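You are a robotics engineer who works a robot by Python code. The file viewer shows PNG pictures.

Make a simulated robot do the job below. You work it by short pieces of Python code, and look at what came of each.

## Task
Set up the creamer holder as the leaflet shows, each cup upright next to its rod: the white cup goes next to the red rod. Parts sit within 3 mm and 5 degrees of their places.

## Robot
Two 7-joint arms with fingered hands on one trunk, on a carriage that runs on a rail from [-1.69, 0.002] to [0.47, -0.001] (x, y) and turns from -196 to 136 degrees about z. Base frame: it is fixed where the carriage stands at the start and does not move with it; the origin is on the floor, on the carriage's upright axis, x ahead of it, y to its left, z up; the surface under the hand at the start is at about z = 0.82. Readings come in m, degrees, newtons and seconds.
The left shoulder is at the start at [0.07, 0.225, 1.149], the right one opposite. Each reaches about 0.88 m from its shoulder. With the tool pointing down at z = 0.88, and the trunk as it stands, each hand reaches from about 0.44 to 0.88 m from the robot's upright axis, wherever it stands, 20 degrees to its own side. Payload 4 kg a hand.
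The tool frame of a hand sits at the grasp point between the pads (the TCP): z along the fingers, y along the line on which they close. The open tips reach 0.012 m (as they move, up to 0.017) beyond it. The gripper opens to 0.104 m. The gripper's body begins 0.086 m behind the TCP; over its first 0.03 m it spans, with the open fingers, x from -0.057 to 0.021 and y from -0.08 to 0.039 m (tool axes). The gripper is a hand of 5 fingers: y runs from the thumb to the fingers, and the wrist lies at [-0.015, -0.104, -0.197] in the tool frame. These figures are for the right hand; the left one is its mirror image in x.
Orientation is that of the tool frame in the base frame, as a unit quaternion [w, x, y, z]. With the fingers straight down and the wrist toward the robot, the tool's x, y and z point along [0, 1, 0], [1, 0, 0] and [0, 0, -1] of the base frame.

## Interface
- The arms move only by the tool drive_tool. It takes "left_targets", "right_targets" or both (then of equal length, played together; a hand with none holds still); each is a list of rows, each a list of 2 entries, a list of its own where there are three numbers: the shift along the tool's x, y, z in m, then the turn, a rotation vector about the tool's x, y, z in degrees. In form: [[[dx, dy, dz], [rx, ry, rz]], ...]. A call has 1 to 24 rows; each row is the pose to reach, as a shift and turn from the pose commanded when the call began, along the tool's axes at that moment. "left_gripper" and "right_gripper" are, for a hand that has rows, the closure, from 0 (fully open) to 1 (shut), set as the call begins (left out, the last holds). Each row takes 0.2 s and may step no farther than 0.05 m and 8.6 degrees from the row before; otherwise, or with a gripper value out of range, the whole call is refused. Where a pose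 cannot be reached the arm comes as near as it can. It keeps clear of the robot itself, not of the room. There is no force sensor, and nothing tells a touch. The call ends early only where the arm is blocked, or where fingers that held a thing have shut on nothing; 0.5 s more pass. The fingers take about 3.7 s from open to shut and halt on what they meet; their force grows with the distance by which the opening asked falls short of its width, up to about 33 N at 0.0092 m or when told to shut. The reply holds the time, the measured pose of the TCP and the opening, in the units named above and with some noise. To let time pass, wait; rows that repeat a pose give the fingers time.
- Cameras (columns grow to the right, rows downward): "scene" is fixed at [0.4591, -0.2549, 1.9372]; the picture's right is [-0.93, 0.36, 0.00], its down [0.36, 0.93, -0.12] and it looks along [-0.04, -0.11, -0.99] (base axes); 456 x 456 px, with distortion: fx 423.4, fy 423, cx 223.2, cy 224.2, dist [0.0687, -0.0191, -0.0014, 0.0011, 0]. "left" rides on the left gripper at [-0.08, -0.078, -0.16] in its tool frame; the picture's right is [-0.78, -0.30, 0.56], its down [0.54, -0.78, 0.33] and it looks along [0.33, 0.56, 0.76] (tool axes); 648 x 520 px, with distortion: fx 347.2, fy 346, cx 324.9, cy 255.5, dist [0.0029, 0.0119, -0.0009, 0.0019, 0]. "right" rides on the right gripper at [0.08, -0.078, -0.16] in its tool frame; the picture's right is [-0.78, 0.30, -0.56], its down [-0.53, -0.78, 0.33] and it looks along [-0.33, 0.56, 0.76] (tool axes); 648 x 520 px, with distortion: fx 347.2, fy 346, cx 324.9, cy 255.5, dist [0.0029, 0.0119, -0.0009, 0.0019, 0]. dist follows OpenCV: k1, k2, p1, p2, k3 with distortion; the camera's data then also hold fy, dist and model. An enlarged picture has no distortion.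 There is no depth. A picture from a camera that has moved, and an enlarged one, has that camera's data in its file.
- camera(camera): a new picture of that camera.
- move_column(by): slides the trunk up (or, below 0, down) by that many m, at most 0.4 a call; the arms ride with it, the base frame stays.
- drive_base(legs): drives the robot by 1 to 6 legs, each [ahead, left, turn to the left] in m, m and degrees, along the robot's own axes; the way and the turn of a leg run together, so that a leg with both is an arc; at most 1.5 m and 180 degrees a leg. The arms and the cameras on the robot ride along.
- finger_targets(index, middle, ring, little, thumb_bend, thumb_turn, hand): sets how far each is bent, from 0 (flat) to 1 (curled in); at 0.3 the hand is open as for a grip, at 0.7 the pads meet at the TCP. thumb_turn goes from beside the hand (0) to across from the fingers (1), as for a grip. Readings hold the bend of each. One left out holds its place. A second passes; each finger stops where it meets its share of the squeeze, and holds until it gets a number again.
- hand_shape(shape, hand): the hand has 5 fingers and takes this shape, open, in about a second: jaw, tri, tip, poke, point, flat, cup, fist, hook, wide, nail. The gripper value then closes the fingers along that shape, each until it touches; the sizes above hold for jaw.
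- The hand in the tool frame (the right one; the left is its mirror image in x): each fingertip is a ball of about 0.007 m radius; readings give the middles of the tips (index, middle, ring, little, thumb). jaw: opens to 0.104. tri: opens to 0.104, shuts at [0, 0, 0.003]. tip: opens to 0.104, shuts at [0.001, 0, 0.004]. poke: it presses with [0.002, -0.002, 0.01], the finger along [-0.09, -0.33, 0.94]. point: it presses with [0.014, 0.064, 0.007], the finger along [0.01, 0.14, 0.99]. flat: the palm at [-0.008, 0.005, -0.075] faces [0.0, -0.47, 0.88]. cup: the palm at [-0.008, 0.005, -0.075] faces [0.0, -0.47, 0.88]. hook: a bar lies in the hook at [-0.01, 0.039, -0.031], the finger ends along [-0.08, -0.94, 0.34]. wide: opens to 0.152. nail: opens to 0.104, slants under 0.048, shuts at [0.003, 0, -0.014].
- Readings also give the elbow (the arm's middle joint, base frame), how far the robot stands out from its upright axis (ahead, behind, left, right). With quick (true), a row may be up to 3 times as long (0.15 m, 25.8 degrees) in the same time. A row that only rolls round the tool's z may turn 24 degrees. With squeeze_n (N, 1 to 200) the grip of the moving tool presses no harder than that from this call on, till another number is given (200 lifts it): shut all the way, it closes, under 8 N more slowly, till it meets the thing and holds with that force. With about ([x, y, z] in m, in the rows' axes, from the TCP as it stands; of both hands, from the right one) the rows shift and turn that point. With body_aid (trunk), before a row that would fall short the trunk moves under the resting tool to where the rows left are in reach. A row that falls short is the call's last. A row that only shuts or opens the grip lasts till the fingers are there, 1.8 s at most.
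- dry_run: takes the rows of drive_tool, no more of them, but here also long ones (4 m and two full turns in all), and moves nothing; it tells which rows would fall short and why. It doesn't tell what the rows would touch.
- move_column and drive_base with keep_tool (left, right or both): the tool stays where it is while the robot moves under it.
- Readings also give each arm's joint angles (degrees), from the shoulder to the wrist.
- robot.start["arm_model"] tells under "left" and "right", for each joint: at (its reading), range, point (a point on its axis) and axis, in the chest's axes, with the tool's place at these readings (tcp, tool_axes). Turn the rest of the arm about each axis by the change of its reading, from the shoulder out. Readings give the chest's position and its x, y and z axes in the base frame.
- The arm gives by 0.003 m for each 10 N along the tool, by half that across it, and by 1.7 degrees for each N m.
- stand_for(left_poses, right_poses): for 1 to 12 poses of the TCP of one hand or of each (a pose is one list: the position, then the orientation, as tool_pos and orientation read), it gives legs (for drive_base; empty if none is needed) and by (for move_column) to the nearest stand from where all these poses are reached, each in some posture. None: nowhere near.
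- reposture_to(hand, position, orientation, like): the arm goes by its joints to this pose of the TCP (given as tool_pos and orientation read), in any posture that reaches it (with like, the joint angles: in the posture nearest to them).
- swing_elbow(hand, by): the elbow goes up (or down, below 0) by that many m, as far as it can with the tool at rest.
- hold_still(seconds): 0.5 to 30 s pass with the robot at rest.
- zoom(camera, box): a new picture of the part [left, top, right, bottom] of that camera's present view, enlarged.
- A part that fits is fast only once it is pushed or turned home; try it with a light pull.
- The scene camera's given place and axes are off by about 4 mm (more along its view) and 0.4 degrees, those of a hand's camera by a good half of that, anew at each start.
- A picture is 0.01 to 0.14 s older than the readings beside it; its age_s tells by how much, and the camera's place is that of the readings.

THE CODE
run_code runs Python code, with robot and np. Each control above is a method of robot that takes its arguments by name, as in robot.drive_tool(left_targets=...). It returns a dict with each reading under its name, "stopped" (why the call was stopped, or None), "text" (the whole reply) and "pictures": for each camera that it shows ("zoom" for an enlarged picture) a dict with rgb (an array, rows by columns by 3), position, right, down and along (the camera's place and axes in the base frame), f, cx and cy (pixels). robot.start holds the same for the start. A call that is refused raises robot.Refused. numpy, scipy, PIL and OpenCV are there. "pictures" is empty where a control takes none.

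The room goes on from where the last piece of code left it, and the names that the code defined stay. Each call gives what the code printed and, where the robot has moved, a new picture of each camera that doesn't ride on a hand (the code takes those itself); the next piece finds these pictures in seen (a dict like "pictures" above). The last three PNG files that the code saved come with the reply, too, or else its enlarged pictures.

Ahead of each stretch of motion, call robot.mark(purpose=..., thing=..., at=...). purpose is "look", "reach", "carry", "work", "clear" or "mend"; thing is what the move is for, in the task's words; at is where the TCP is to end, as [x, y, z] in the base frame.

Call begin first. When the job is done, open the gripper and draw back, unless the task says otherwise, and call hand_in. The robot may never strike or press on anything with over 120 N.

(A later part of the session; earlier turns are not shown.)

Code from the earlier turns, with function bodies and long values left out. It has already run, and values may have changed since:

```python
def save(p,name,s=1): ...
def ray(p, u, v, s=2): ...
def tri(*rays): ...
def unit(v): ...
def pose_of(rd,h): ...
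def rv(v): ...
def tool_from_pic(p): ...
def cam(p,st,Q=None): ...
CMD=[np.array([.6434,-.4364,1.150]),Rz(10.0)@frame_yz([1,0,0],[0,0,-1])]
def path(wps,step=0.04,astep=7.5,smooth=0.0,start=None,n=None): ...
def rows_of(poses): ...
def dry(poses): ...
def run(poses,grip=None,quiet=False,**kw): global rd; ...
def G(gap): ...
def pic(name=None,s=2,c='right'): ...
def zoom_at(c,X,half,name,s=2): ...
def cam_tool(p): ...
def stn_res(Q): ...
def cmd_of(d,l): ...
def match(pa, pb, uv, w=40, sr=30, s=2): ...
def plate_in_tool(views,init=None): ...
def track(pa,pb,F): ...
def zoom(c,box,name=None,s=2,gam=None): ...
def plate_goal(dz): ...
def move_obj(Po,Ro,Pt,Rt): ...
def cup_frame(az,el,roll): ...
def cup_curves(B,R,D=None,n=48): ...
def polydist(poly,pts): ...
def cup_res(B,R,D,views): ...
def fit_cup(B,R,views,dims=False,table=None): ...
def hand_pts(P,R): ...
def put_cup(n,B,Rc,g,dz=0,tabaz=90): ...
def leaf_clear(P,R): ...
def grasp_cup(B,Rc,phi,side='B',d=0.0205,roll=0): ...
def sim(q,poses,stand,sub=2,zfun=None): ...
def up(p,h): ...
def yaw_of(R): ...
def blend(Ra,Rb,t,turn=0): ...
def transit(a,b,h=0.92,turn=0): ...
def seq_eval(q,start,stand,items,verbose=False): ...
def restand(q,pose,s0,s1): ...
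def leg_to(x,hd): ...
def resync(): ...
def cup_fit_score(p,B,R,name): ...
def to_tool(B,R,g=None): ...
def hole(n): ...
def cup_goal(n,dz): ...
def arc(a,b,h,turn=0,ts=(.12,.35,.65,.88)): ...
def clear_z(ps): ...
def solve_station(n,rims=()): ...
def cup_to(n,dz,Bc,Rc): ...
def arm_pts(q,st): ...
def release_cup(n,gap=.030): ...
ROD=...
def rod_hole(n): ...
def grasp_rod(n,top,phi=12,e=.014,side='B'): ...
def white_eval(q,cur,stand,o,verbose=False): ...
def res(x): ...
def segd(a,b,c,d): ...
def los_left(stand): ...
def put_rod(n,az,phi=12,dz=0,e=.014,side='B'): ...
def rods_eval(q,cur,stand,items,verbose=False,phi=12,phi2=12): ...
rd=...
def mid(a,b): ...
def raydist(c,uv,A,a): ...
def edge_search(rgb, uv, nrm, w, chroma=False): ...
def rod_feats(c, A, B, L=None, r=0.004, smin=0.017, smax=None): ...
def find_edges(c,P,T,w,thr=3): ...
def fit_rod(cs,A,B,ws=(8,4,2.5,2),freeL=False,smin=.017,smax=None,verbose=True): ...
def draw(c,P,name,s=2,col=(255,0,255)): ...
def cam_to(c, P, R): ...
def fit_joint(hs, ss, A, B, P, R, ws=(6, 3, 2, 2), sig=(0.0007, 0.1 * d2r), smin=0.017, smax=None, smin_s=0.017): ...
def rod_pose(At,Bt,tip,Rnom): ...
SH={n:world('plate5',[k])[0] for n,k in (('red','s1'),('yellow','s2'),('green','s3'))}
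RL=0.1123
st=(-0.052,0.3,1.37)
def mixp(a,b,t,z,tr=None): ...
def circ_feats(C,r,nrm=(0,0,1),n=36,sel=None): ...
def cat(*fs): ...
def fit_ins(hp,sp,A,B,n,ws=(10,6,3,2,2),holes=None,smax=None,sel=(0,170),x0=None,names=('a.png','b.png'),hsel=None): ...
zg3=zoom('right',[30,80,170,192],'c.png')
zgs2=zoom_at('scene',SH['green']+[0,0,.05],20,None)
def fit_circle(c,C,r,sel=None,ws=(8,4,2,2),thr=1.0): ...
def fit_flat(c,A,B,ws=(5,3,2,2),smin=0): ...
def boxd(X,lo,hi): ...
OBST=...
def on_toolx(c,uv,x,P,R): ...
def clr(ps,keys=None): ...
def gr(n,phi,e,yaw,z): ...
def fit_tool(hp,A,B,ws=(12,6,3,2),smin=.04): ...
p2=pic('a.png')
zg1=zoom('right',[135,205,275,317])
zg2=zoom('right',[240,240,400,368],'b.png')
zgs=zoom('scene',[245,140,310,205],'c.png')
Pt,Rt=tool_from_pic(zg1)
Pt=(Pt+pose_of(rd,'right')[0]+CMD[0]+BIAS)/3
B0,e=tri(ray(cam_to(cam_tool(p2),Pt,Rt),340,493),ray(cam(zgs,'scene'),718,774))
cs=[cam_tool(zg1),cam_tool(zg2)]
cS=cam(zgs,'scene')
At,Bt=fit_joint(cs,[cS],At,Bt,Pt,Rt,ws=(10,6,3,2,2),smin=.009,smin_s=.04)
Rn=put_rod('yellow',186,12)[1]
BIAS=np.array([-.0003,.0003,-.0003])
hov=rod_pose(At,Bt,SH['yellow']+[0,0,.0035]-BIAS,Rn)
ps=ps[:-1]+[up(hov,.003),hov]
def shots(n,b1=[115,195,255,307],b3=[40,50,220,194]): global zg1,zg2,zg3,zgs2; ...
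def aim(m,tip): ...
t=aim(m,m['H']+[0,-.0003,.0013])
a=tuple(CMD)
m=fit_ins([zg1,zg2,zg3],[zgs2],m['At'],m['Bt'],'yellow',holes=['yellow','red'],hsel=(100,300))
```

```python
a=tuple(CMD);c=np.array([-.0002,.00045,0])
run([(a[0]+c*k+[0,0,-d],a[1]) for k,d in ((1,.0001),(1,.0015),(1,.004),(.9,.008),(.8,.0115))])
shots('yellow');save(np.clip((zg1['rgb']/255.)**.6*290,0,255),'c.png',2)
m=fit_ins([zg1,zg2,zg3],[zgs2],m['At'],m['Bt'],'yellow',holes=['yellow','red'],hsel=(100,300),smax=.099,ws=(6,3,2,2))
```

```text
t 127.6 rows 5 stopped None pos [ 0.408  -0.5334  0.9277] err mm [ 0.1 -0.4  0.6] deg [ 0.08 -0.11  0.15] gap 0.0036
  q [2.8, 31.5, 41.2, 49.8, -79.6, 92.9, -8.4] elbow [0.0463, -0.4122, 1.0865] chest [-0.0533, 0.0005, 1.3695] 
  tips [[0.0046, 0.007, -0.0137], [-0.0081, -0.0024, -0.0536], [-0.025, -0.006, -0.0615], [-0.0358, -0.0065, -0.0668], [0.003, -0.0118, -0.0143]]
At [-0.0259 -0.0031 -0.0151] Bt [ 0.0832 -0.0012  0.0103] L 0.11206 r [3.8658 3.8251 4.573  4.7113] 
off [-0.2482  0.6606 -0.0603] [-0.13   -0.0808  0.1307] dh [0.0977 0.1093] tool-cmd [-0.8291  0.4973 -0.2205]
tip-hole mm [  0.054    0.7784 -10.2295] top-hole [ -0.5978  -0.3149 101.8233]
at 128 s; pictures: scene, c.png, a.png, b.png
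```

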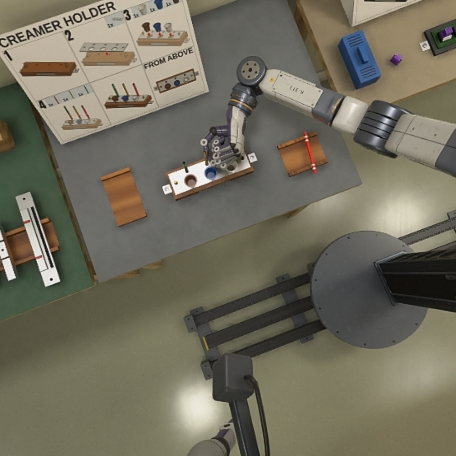

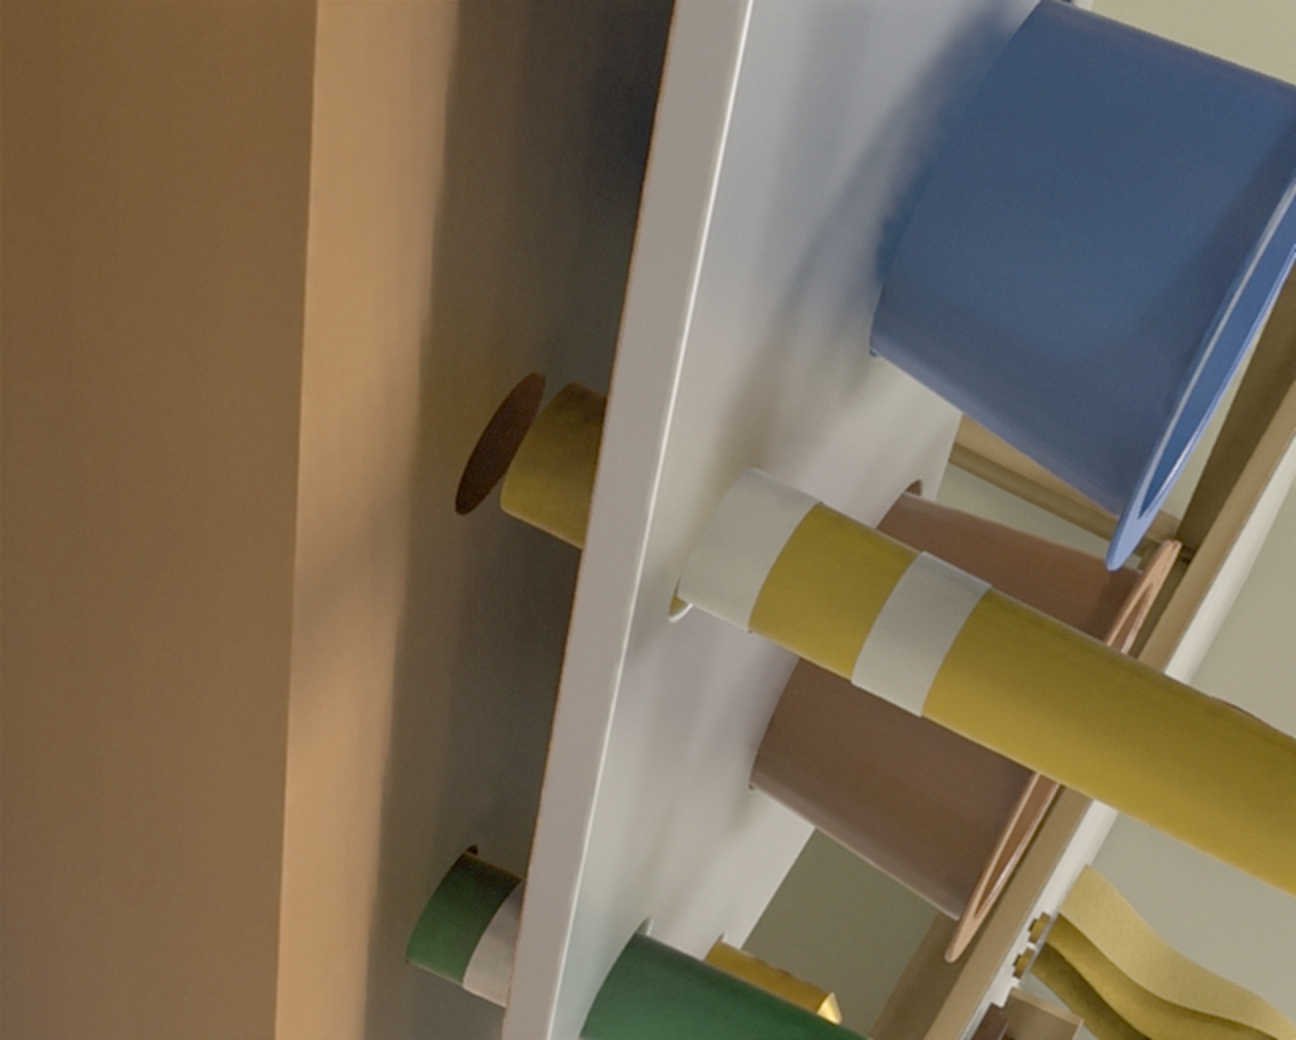

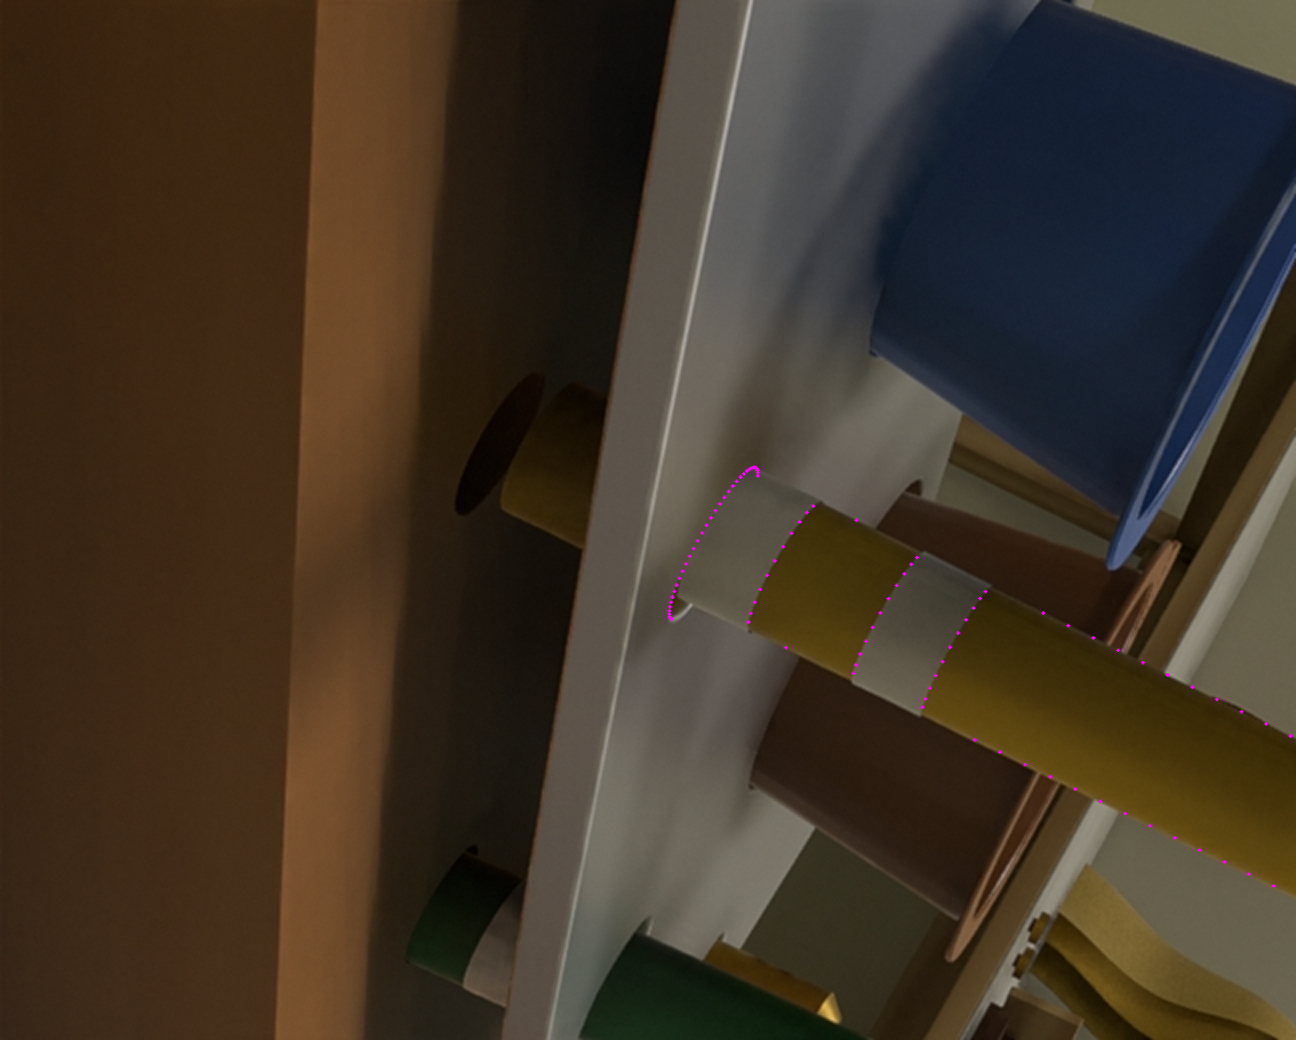

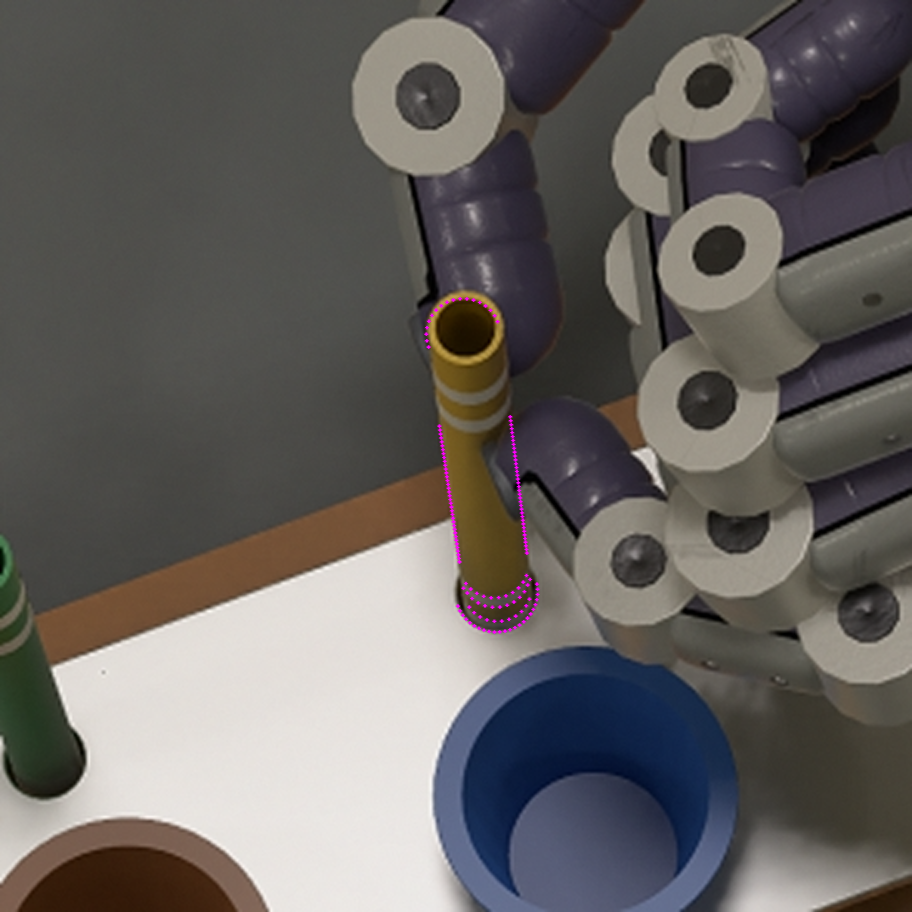

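```python
t=aim(m,m['H']+[0,-.0003,-.0112]);a=tuple(CMD)
run([t,up(t,-.0012),up(t,-.003),up(t,-.006)])
shots('yellow');save(np.clip((zg1['rgb']/255.)**.6*290,0,255),'c.png',2)
m=fit_ins([zg1,zg2,zg3],[zgs2],m['At'],m['Bt'],'yellow',holes=['yellow','red'],hsel=(100,300),smax=.093,ws=(6,3,2,2))
```

```text
t 128.7 rows 4 stopped None pos [ 0.4095 -0.5326  0.9208] err mm [1.2 0.7 0.8] deg [-0.01 -0.22  0.22] gap 0.0036
  q [4.0, 31.1, 41.9, 48.2, -81.7, 93.3, -9.7] elbow [0.0546, -0.4111, 1.0826] chest [-0.0534, 0.0005, 1.3694] 
  tips [[0.0046, 0.007, -0.0137], [-0.0081, -0.0024, -0.0536], [-0.025, -0.006, -0.0615], [-0.0358, -0.0065, -0.0668], [0.003, -0.0118, -0.0143]]
At [-0.026  -0.0032 -0.0148] Bt [ 0.0835 -0.0011  0.0094] L 0.11212 r [3.8626 3.7005 4.3361 4.7337] 
off [-0.1879  0.4188  0.0361] [-0.0547 -0.0499 -0.0026] dh [0.1086 0.0356] tool-cmd [0.1333 0.7456 0.0024]
tip-hole mm [  0.3541   0.2243 -17.0311] top-hole [ 1.1581 -0.0477 95.0837]
at 129 s; pictures: scene, c.png, a.png, b.png
```

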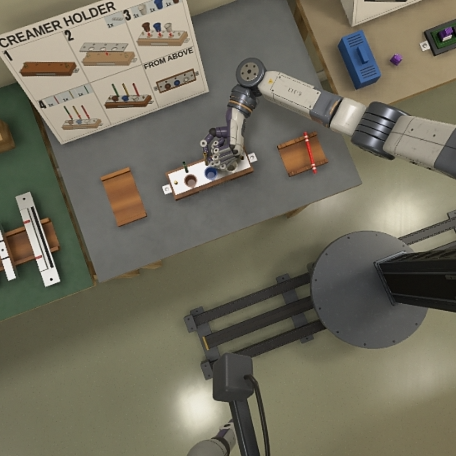

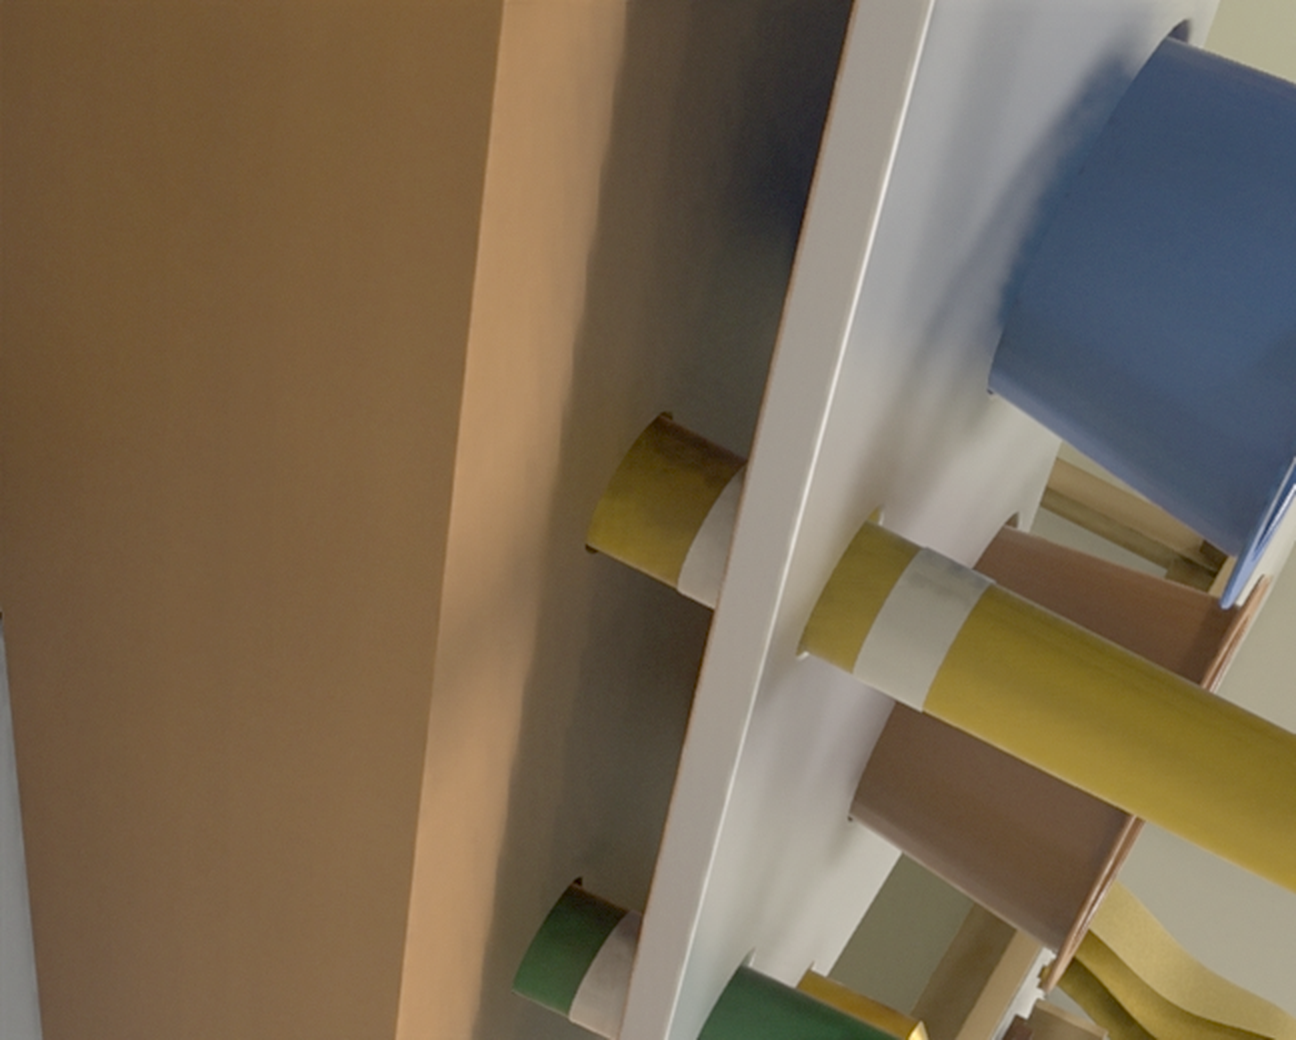

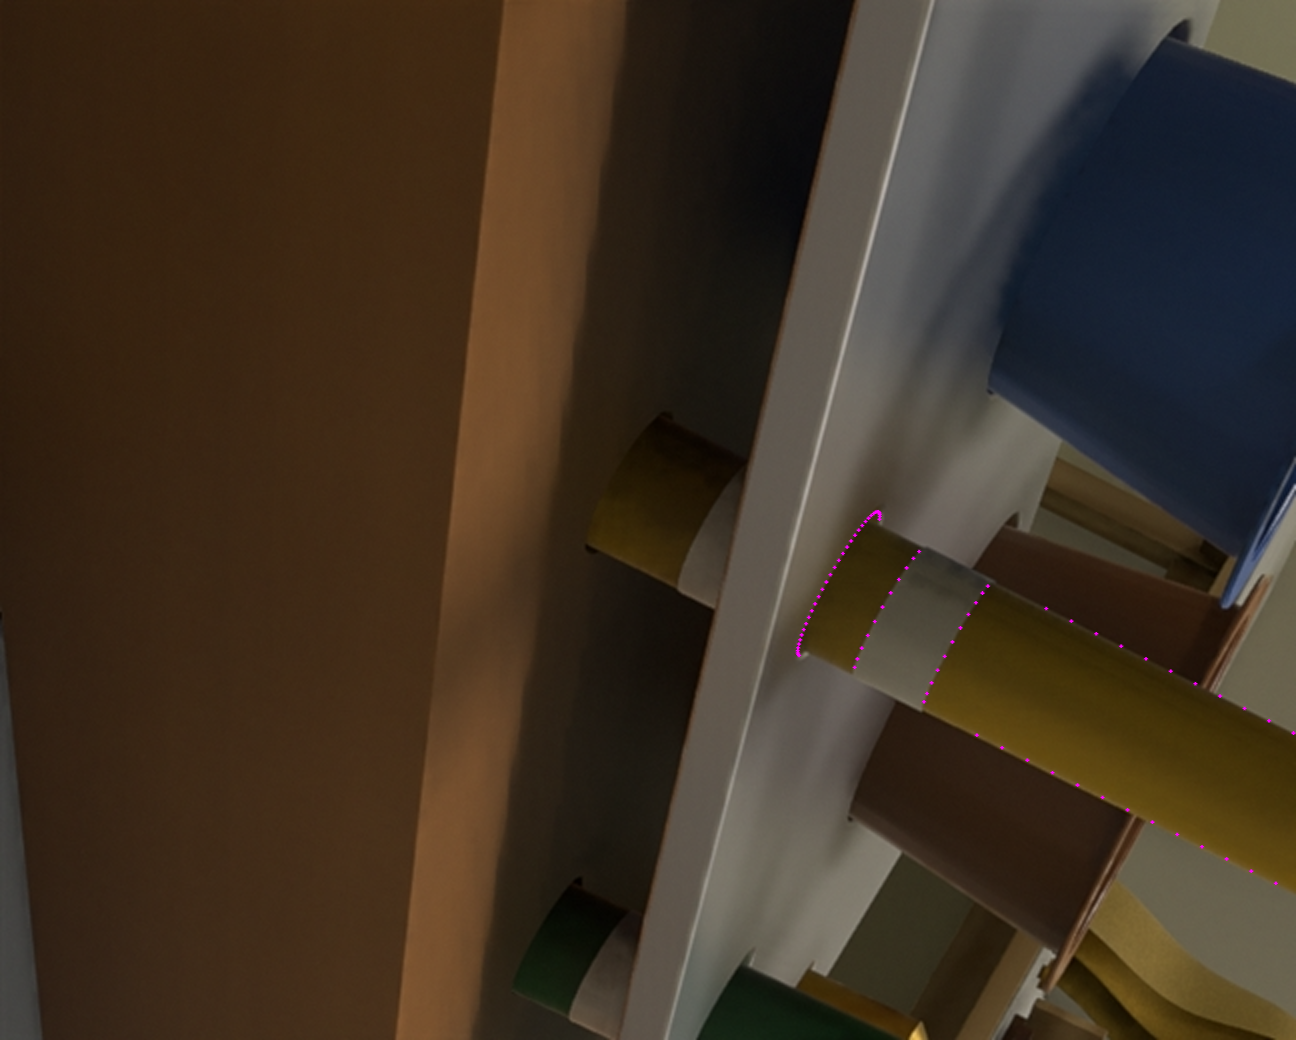

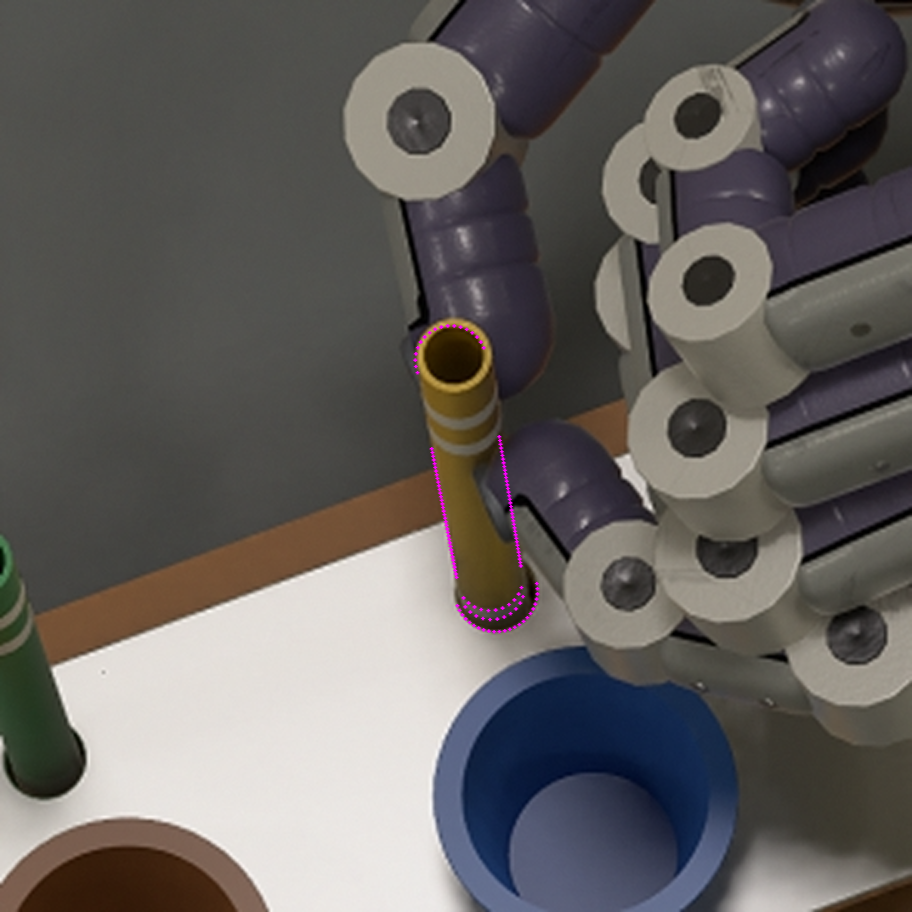

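```python
a=tuple(CMD);c=np.array([-.0006,-.0001,0])
ps=[(a[0]+c*k+[0,0,-d],a[1]) for k,d in ((.7,.0025),(1,.0065),(1,.010),(1,.0123))];cl=clr(ps);print(cl)
robot.mark(purpose='work',thing='yellow rod',at=[float(v) for v in ps[-1][0]])
if cl['table'][0]>8: run(ps)
shots('yellow');save(np.clip((zg1['rgb']/255.)**.6*290,0,255),'c.png',2)
m=fit_ins([zg1,zg2,zg3],[zgs2],m['At'],m['Bt'],'yellow',holes=['yellow','red'],hsel=(100,300),smax=.081,ws=(6,3,2,2))
```

```text
{'cups': (24.0, 3, 'iDIP'), 'table': (19.3, 3, 'cam')}
t 130.0 rows 4 stopped None pos [ 0.4063 -0.5333  0.9083] err mm [-1.4  0.1  0.6] deg [-0.02 -0.06  0.22] gap 0.0035
  q [5.1, 31.6, 41.1, 44.3, -81.9, 93.4, -12.5] elbow [0.0585, -0.4131, 1.0885] chest [-0.0535, 0.0007, 1.3694] 
  tips [[0.0046, 0.007, -0.0137], [-0.0081, -0.0024, -0.0536], [-0.025, -0.006, -0.0615], [-0.0358, -0.0065, -0.0668], [0.0008, -0.012, -0.0146]]
At [-0.0263 -0.0031 -0.015 ] Bt [ 0.083  -0.0008  0.0106] L 0.1123 r [3.8974 3.8138 4.3132 4.715 ] 
off [ 0.4502  0.6117 -0.1051] [0.0487 0.0569 0.047 ] dh [0.0788 0.0713] tool-cmd [-0.6709  0.7678  0.1239]
tip-hole mm [  0.1315   0.6787 -29.0874] top-hole [-0.281  -0.1661 83.2097]
at 130 s; pictures: scene, c.png, a.png, b.png
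```

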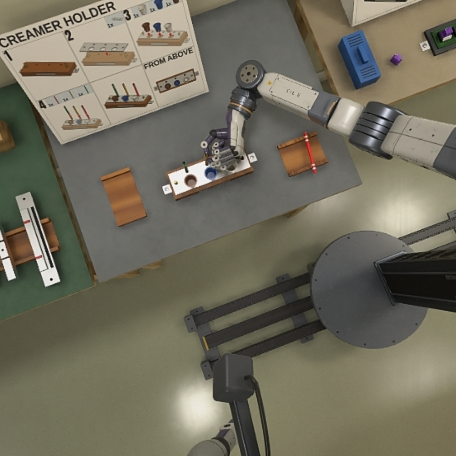

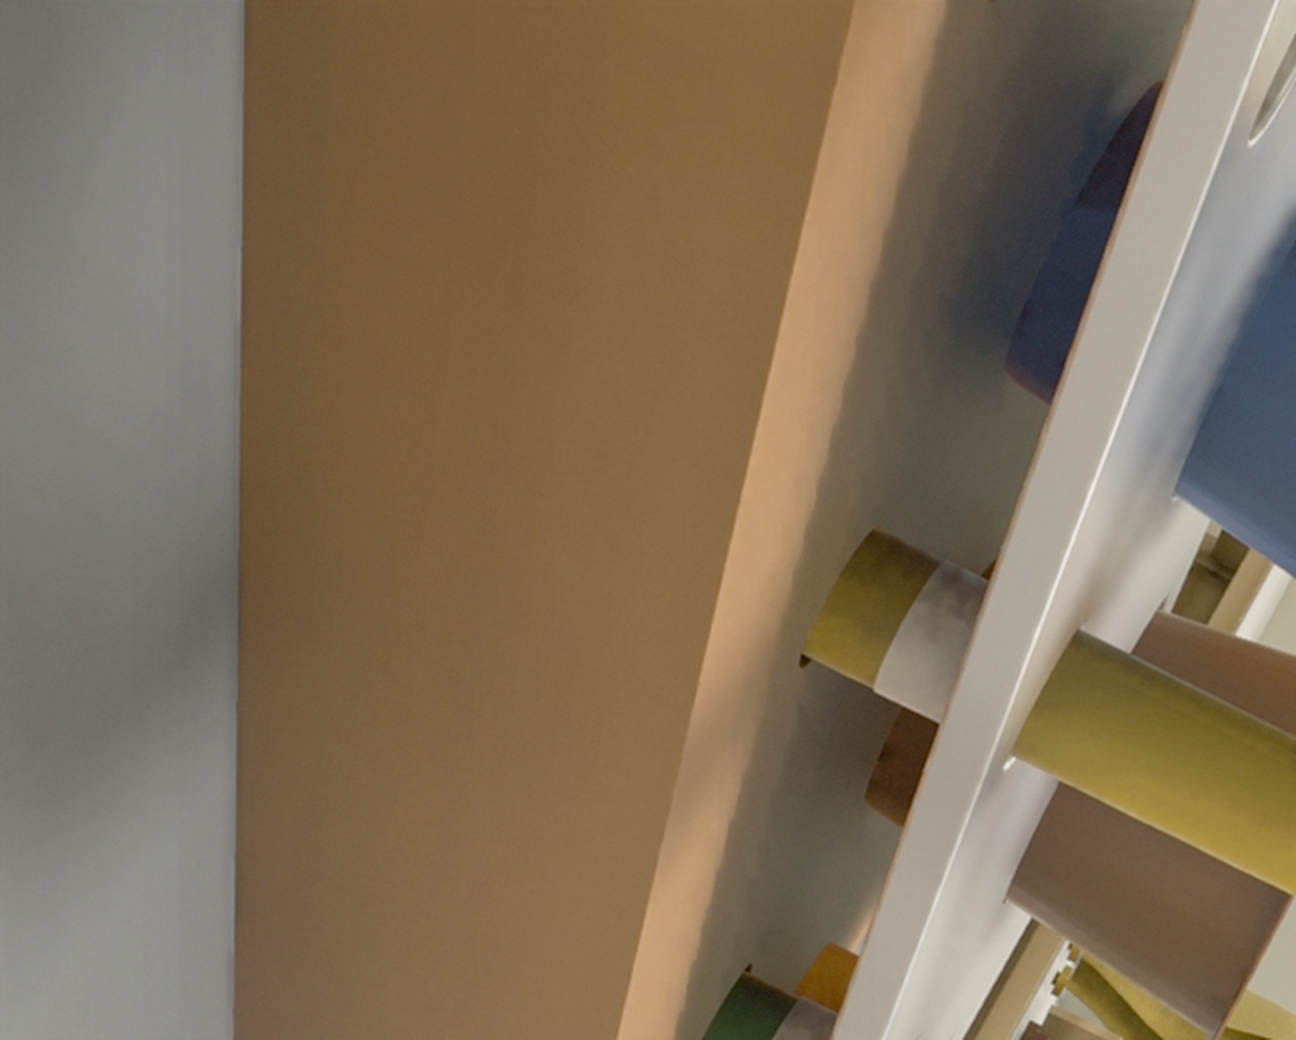

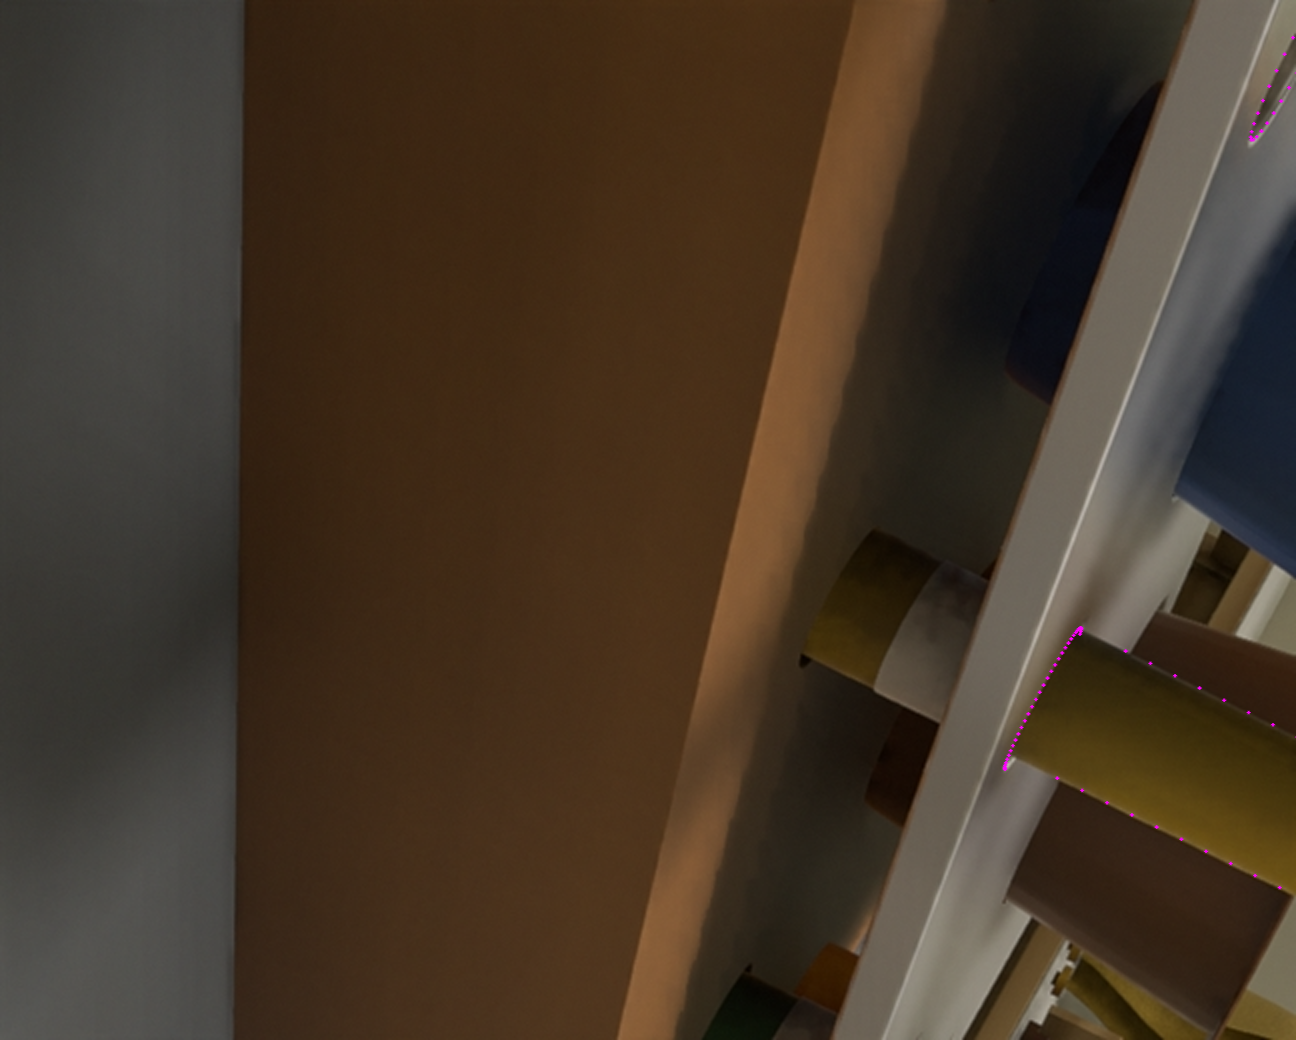

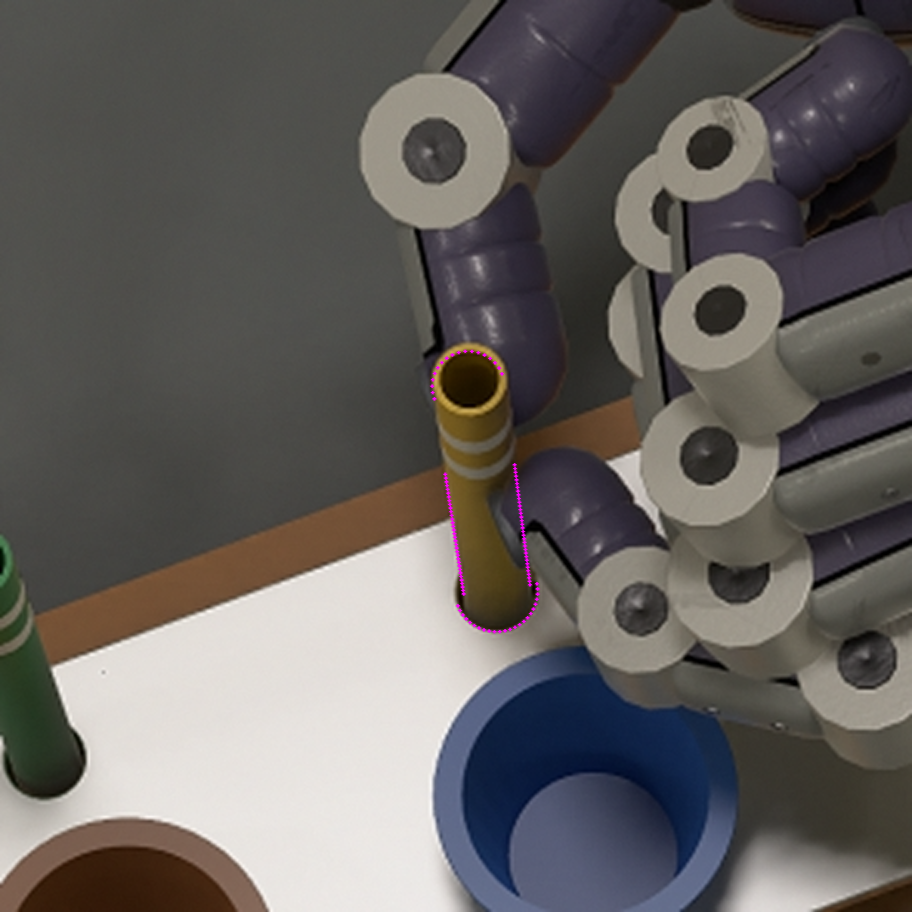

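```python
a=tuple(CMD);w1=(a[0]+[-.03,-.003,.022],a[1])
robot.mark(purpose='clear',thing='yellow rod',at=[float(v) for v in w1[0]])
run([a],grip=G(.018))
shots('yellow');save(zgs2,'b.png',2);save(np.clip((zg1['rgb']/255.)**.6*290,0,255),'a.png',2)
zr=zoom_at('scene',(ROD['red'][0]+ROD['red'][1])/2+[.01,0,0],36,'c.png')
A,B=[np.r_[v[:2],.8353] for v in ROD['red']];ROD['red']=fit_flat(cam(zr,'scene'),A,B)
OBST['yellow']=([.395,-.541,0],[.403,-.532,.939]);OBST['rfront']=([.094,-.443,0],[.206,-.429,.836]);OBST['rrear']=([.094,-.523,0],[.205,-.511,.836])
g=gr('red',12,.029,-1,.8353-.0108);print(clr([g]))
hv=up(g,.02)
ps=path([mixp(a,hv,.35,.95,.25),mixp(a,hv,.75,.93,.8),mixp(a,hv,.99,.885,1),hv],step=.035,astep=7.5,smooth=.6,start=w1);print(len(ps),clr([(a[0]+[-.010,-.0012,.006],a[1]),w1]+ps))
w,q,Qs=sim(rd['right_joint angles'],[w1]+ps+[g],st);print(w,q);d=dry([w1]+ps+[g])
```

```text
t 131.4 rows 1 stopped None pos [ 0.4064 -0.5334  0.908 ] err mm [-1.3 -0.   0.3] deg [-0.02 -0.06  0.22] gap 0.0189
  q [5.1, 31.6, 41.1, 44.3, -81.9, 93.4, -12.6] elbow [0.0585, -0.4131, 1.0885] chest [-0.0533, 0.0006, 1.3694] 
  tips [[0.0024, 0.0162, -0.0134], [-0.0083, -0.0042, -0.0485], [-0.0244, -0.0057, -0.0563], [-0.0372, -0.0075, -0.0625], [0.0022, -0.0165, -0.0151]]
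[ 0.1244 -0.527   0.8353] [ 0.1397 -0.4159  0.8353] 0.11209308195736774 0.0038242558580513877
{'rfloor': (7.8, 0, 'itip'), 'rrear': (0.4, 0, 'iDIP'), 'table': (14.8, 0, 'tIP')}
20 {'cups': (30.0, 0, 'iDIP'), 'rfloor': (27.8, 21, 'itip'), 'rrear': (17.0, 21, 'itip'), 'yellow': (7.2, 0, 'ttip'), 'table': (25.3, 0, 'cam')}
20.54551948704372 [ -33.521     6.0596   55.3092   95.4212 -112.1749   64.7562  127.0457]
every row is in reach
right fingertips at the last pose, as now bent (base frame): [[0.145, -0.501, 0.839], [0.122, -0.516, 0.87], [0.118, -0.534, 0.874], [0.115, -0.546, 0.878], [0.112, -0.497, 0.84]]
at 131 s; pictures: scene, b.png, a.png, c.png
```

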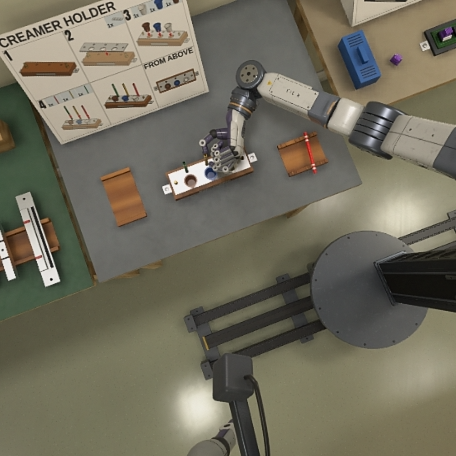

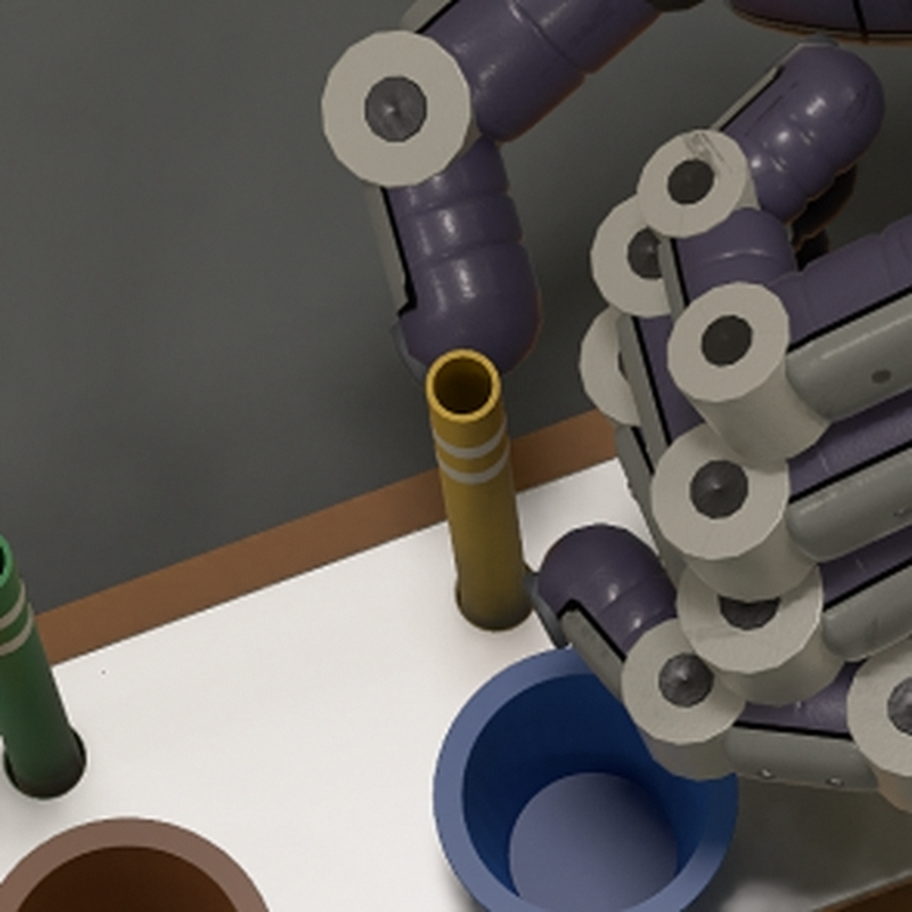

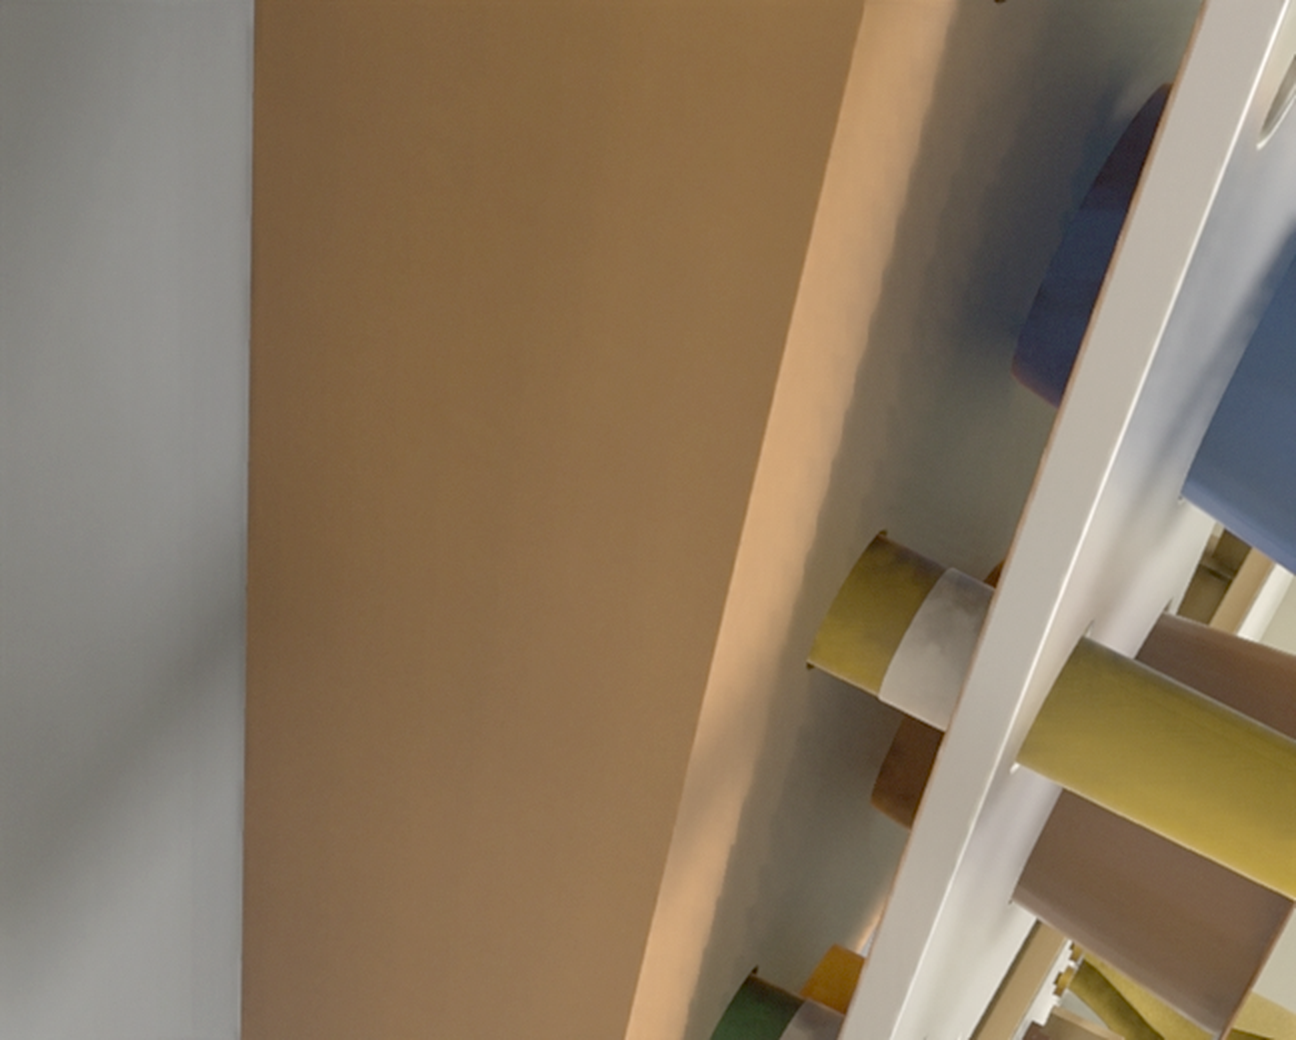

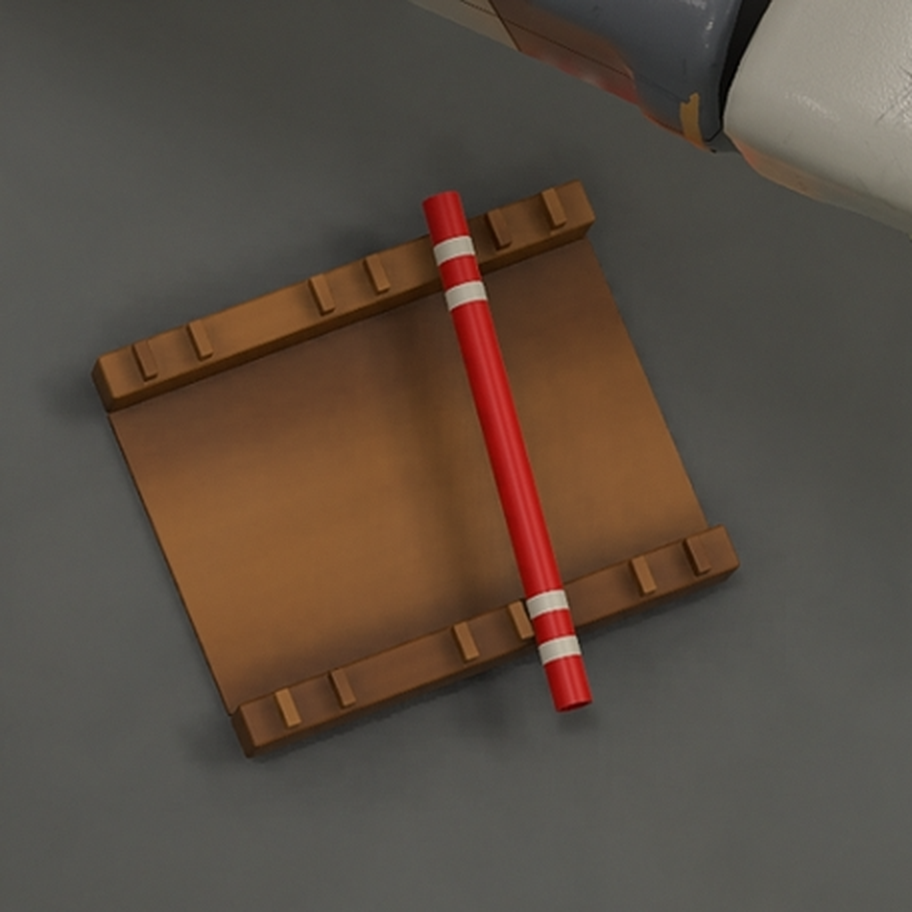

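```python
g=gr('red',12,.031,4,.8353-.0108);print(clr([g]));hv=up(g,.02)
ps=path([mixp(a,hv,.35,.95,.25),mixp(a,hv,.75,.93,.8),mixp(a,hv,.99,.885,1),hv],step=.035,astep=7.5,smooth=.6,start=w1);print(len(ps),clr(ps))
w,q,Qs=sim(rd['right_joint angles'],[w1]+ps+[g],st);print(w,q)
if w>14:
    ok=run([(a[0]+[-.010,-.0012,.006],a[1]),w1],quiet=True)
    robot.mark(purpose='reach',thing='red rod',at=[float(v) for v in g[0]])
    if ok: run(ps,grip=G(.015))
    z1=zoom('right',[160,210,370,378]);Pw,Rw=fit_tool([z1],*ROD['red']);zs=zoom('scene',[270,110,350,190],'b.png');p=pic('c.png')
    ay=unit(ROD['red'][1]-ROD['red'][0]);ny=np.cross(ay,[0,0,1]);Mw=Pw+Rw@np.array([.003,-.0012,-.0105]);print('along',(Mw-ROD['red'][0])@ay,'across',(Mw-ROD['red'][0])@ny,Mw)
```

```text
{'rfloor': (7.8, 0, 'itip'), 'rrear': (2.9, 0, 'tIP'), 'table': (14.8, 0, 'tIP')}
19 {'rfloor': (27.8, 18, 'itip'), 'rrear': (18.6, 18, 'itip'), 'table': (34.8, 18, 'tIP')}
20.54551948704372 [ -33.9128    8.0543   54.2054   94.1674 -110.1477   66.6294  123.4137]
t 132.4 rows 2 stopped None pos [ 0.3769 -0.5364  0.9288] err mm [-0.8 -0.  -0.9] deg [ 0.06 -0.22  0.13] gap 0.0189
t 136.7 rows 19 stopped None pos [ 0.1291 -0.4961  0.8445] err mm [-0.5  0.6 -0. ] deg [ 0.11 -0.01 -0.03] gap 0.0157
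  q [-40.3, 12.0, 50.1, 97.6, -105.5, 61.8, 128.5] elbow [-0.1865, -0.31, 1.1062] chest [-0.0535, 0.0004, 1.37] 
  tips [[0.0029, 0.0152, -0.0132], [-0.0097, -0.0041, -0.0467], [-0.0243, -0.0071, -0.0559], [-0.0358, -0.0073, -0.0619], [0.0018, -0.0159, -0.0153]]
off [-0.3864  0.1992 -0.6946] [-0.0287  0.0056 -0.0042] tool-cmd [-0.9234  0.7419 -0.9066]
along 0.031896962671995675 across -0.0012183007147046534 [ 0.1276 -0.4952  0.8545]
at 137 s; pictures: scene, a.png, b.png, c.png
```

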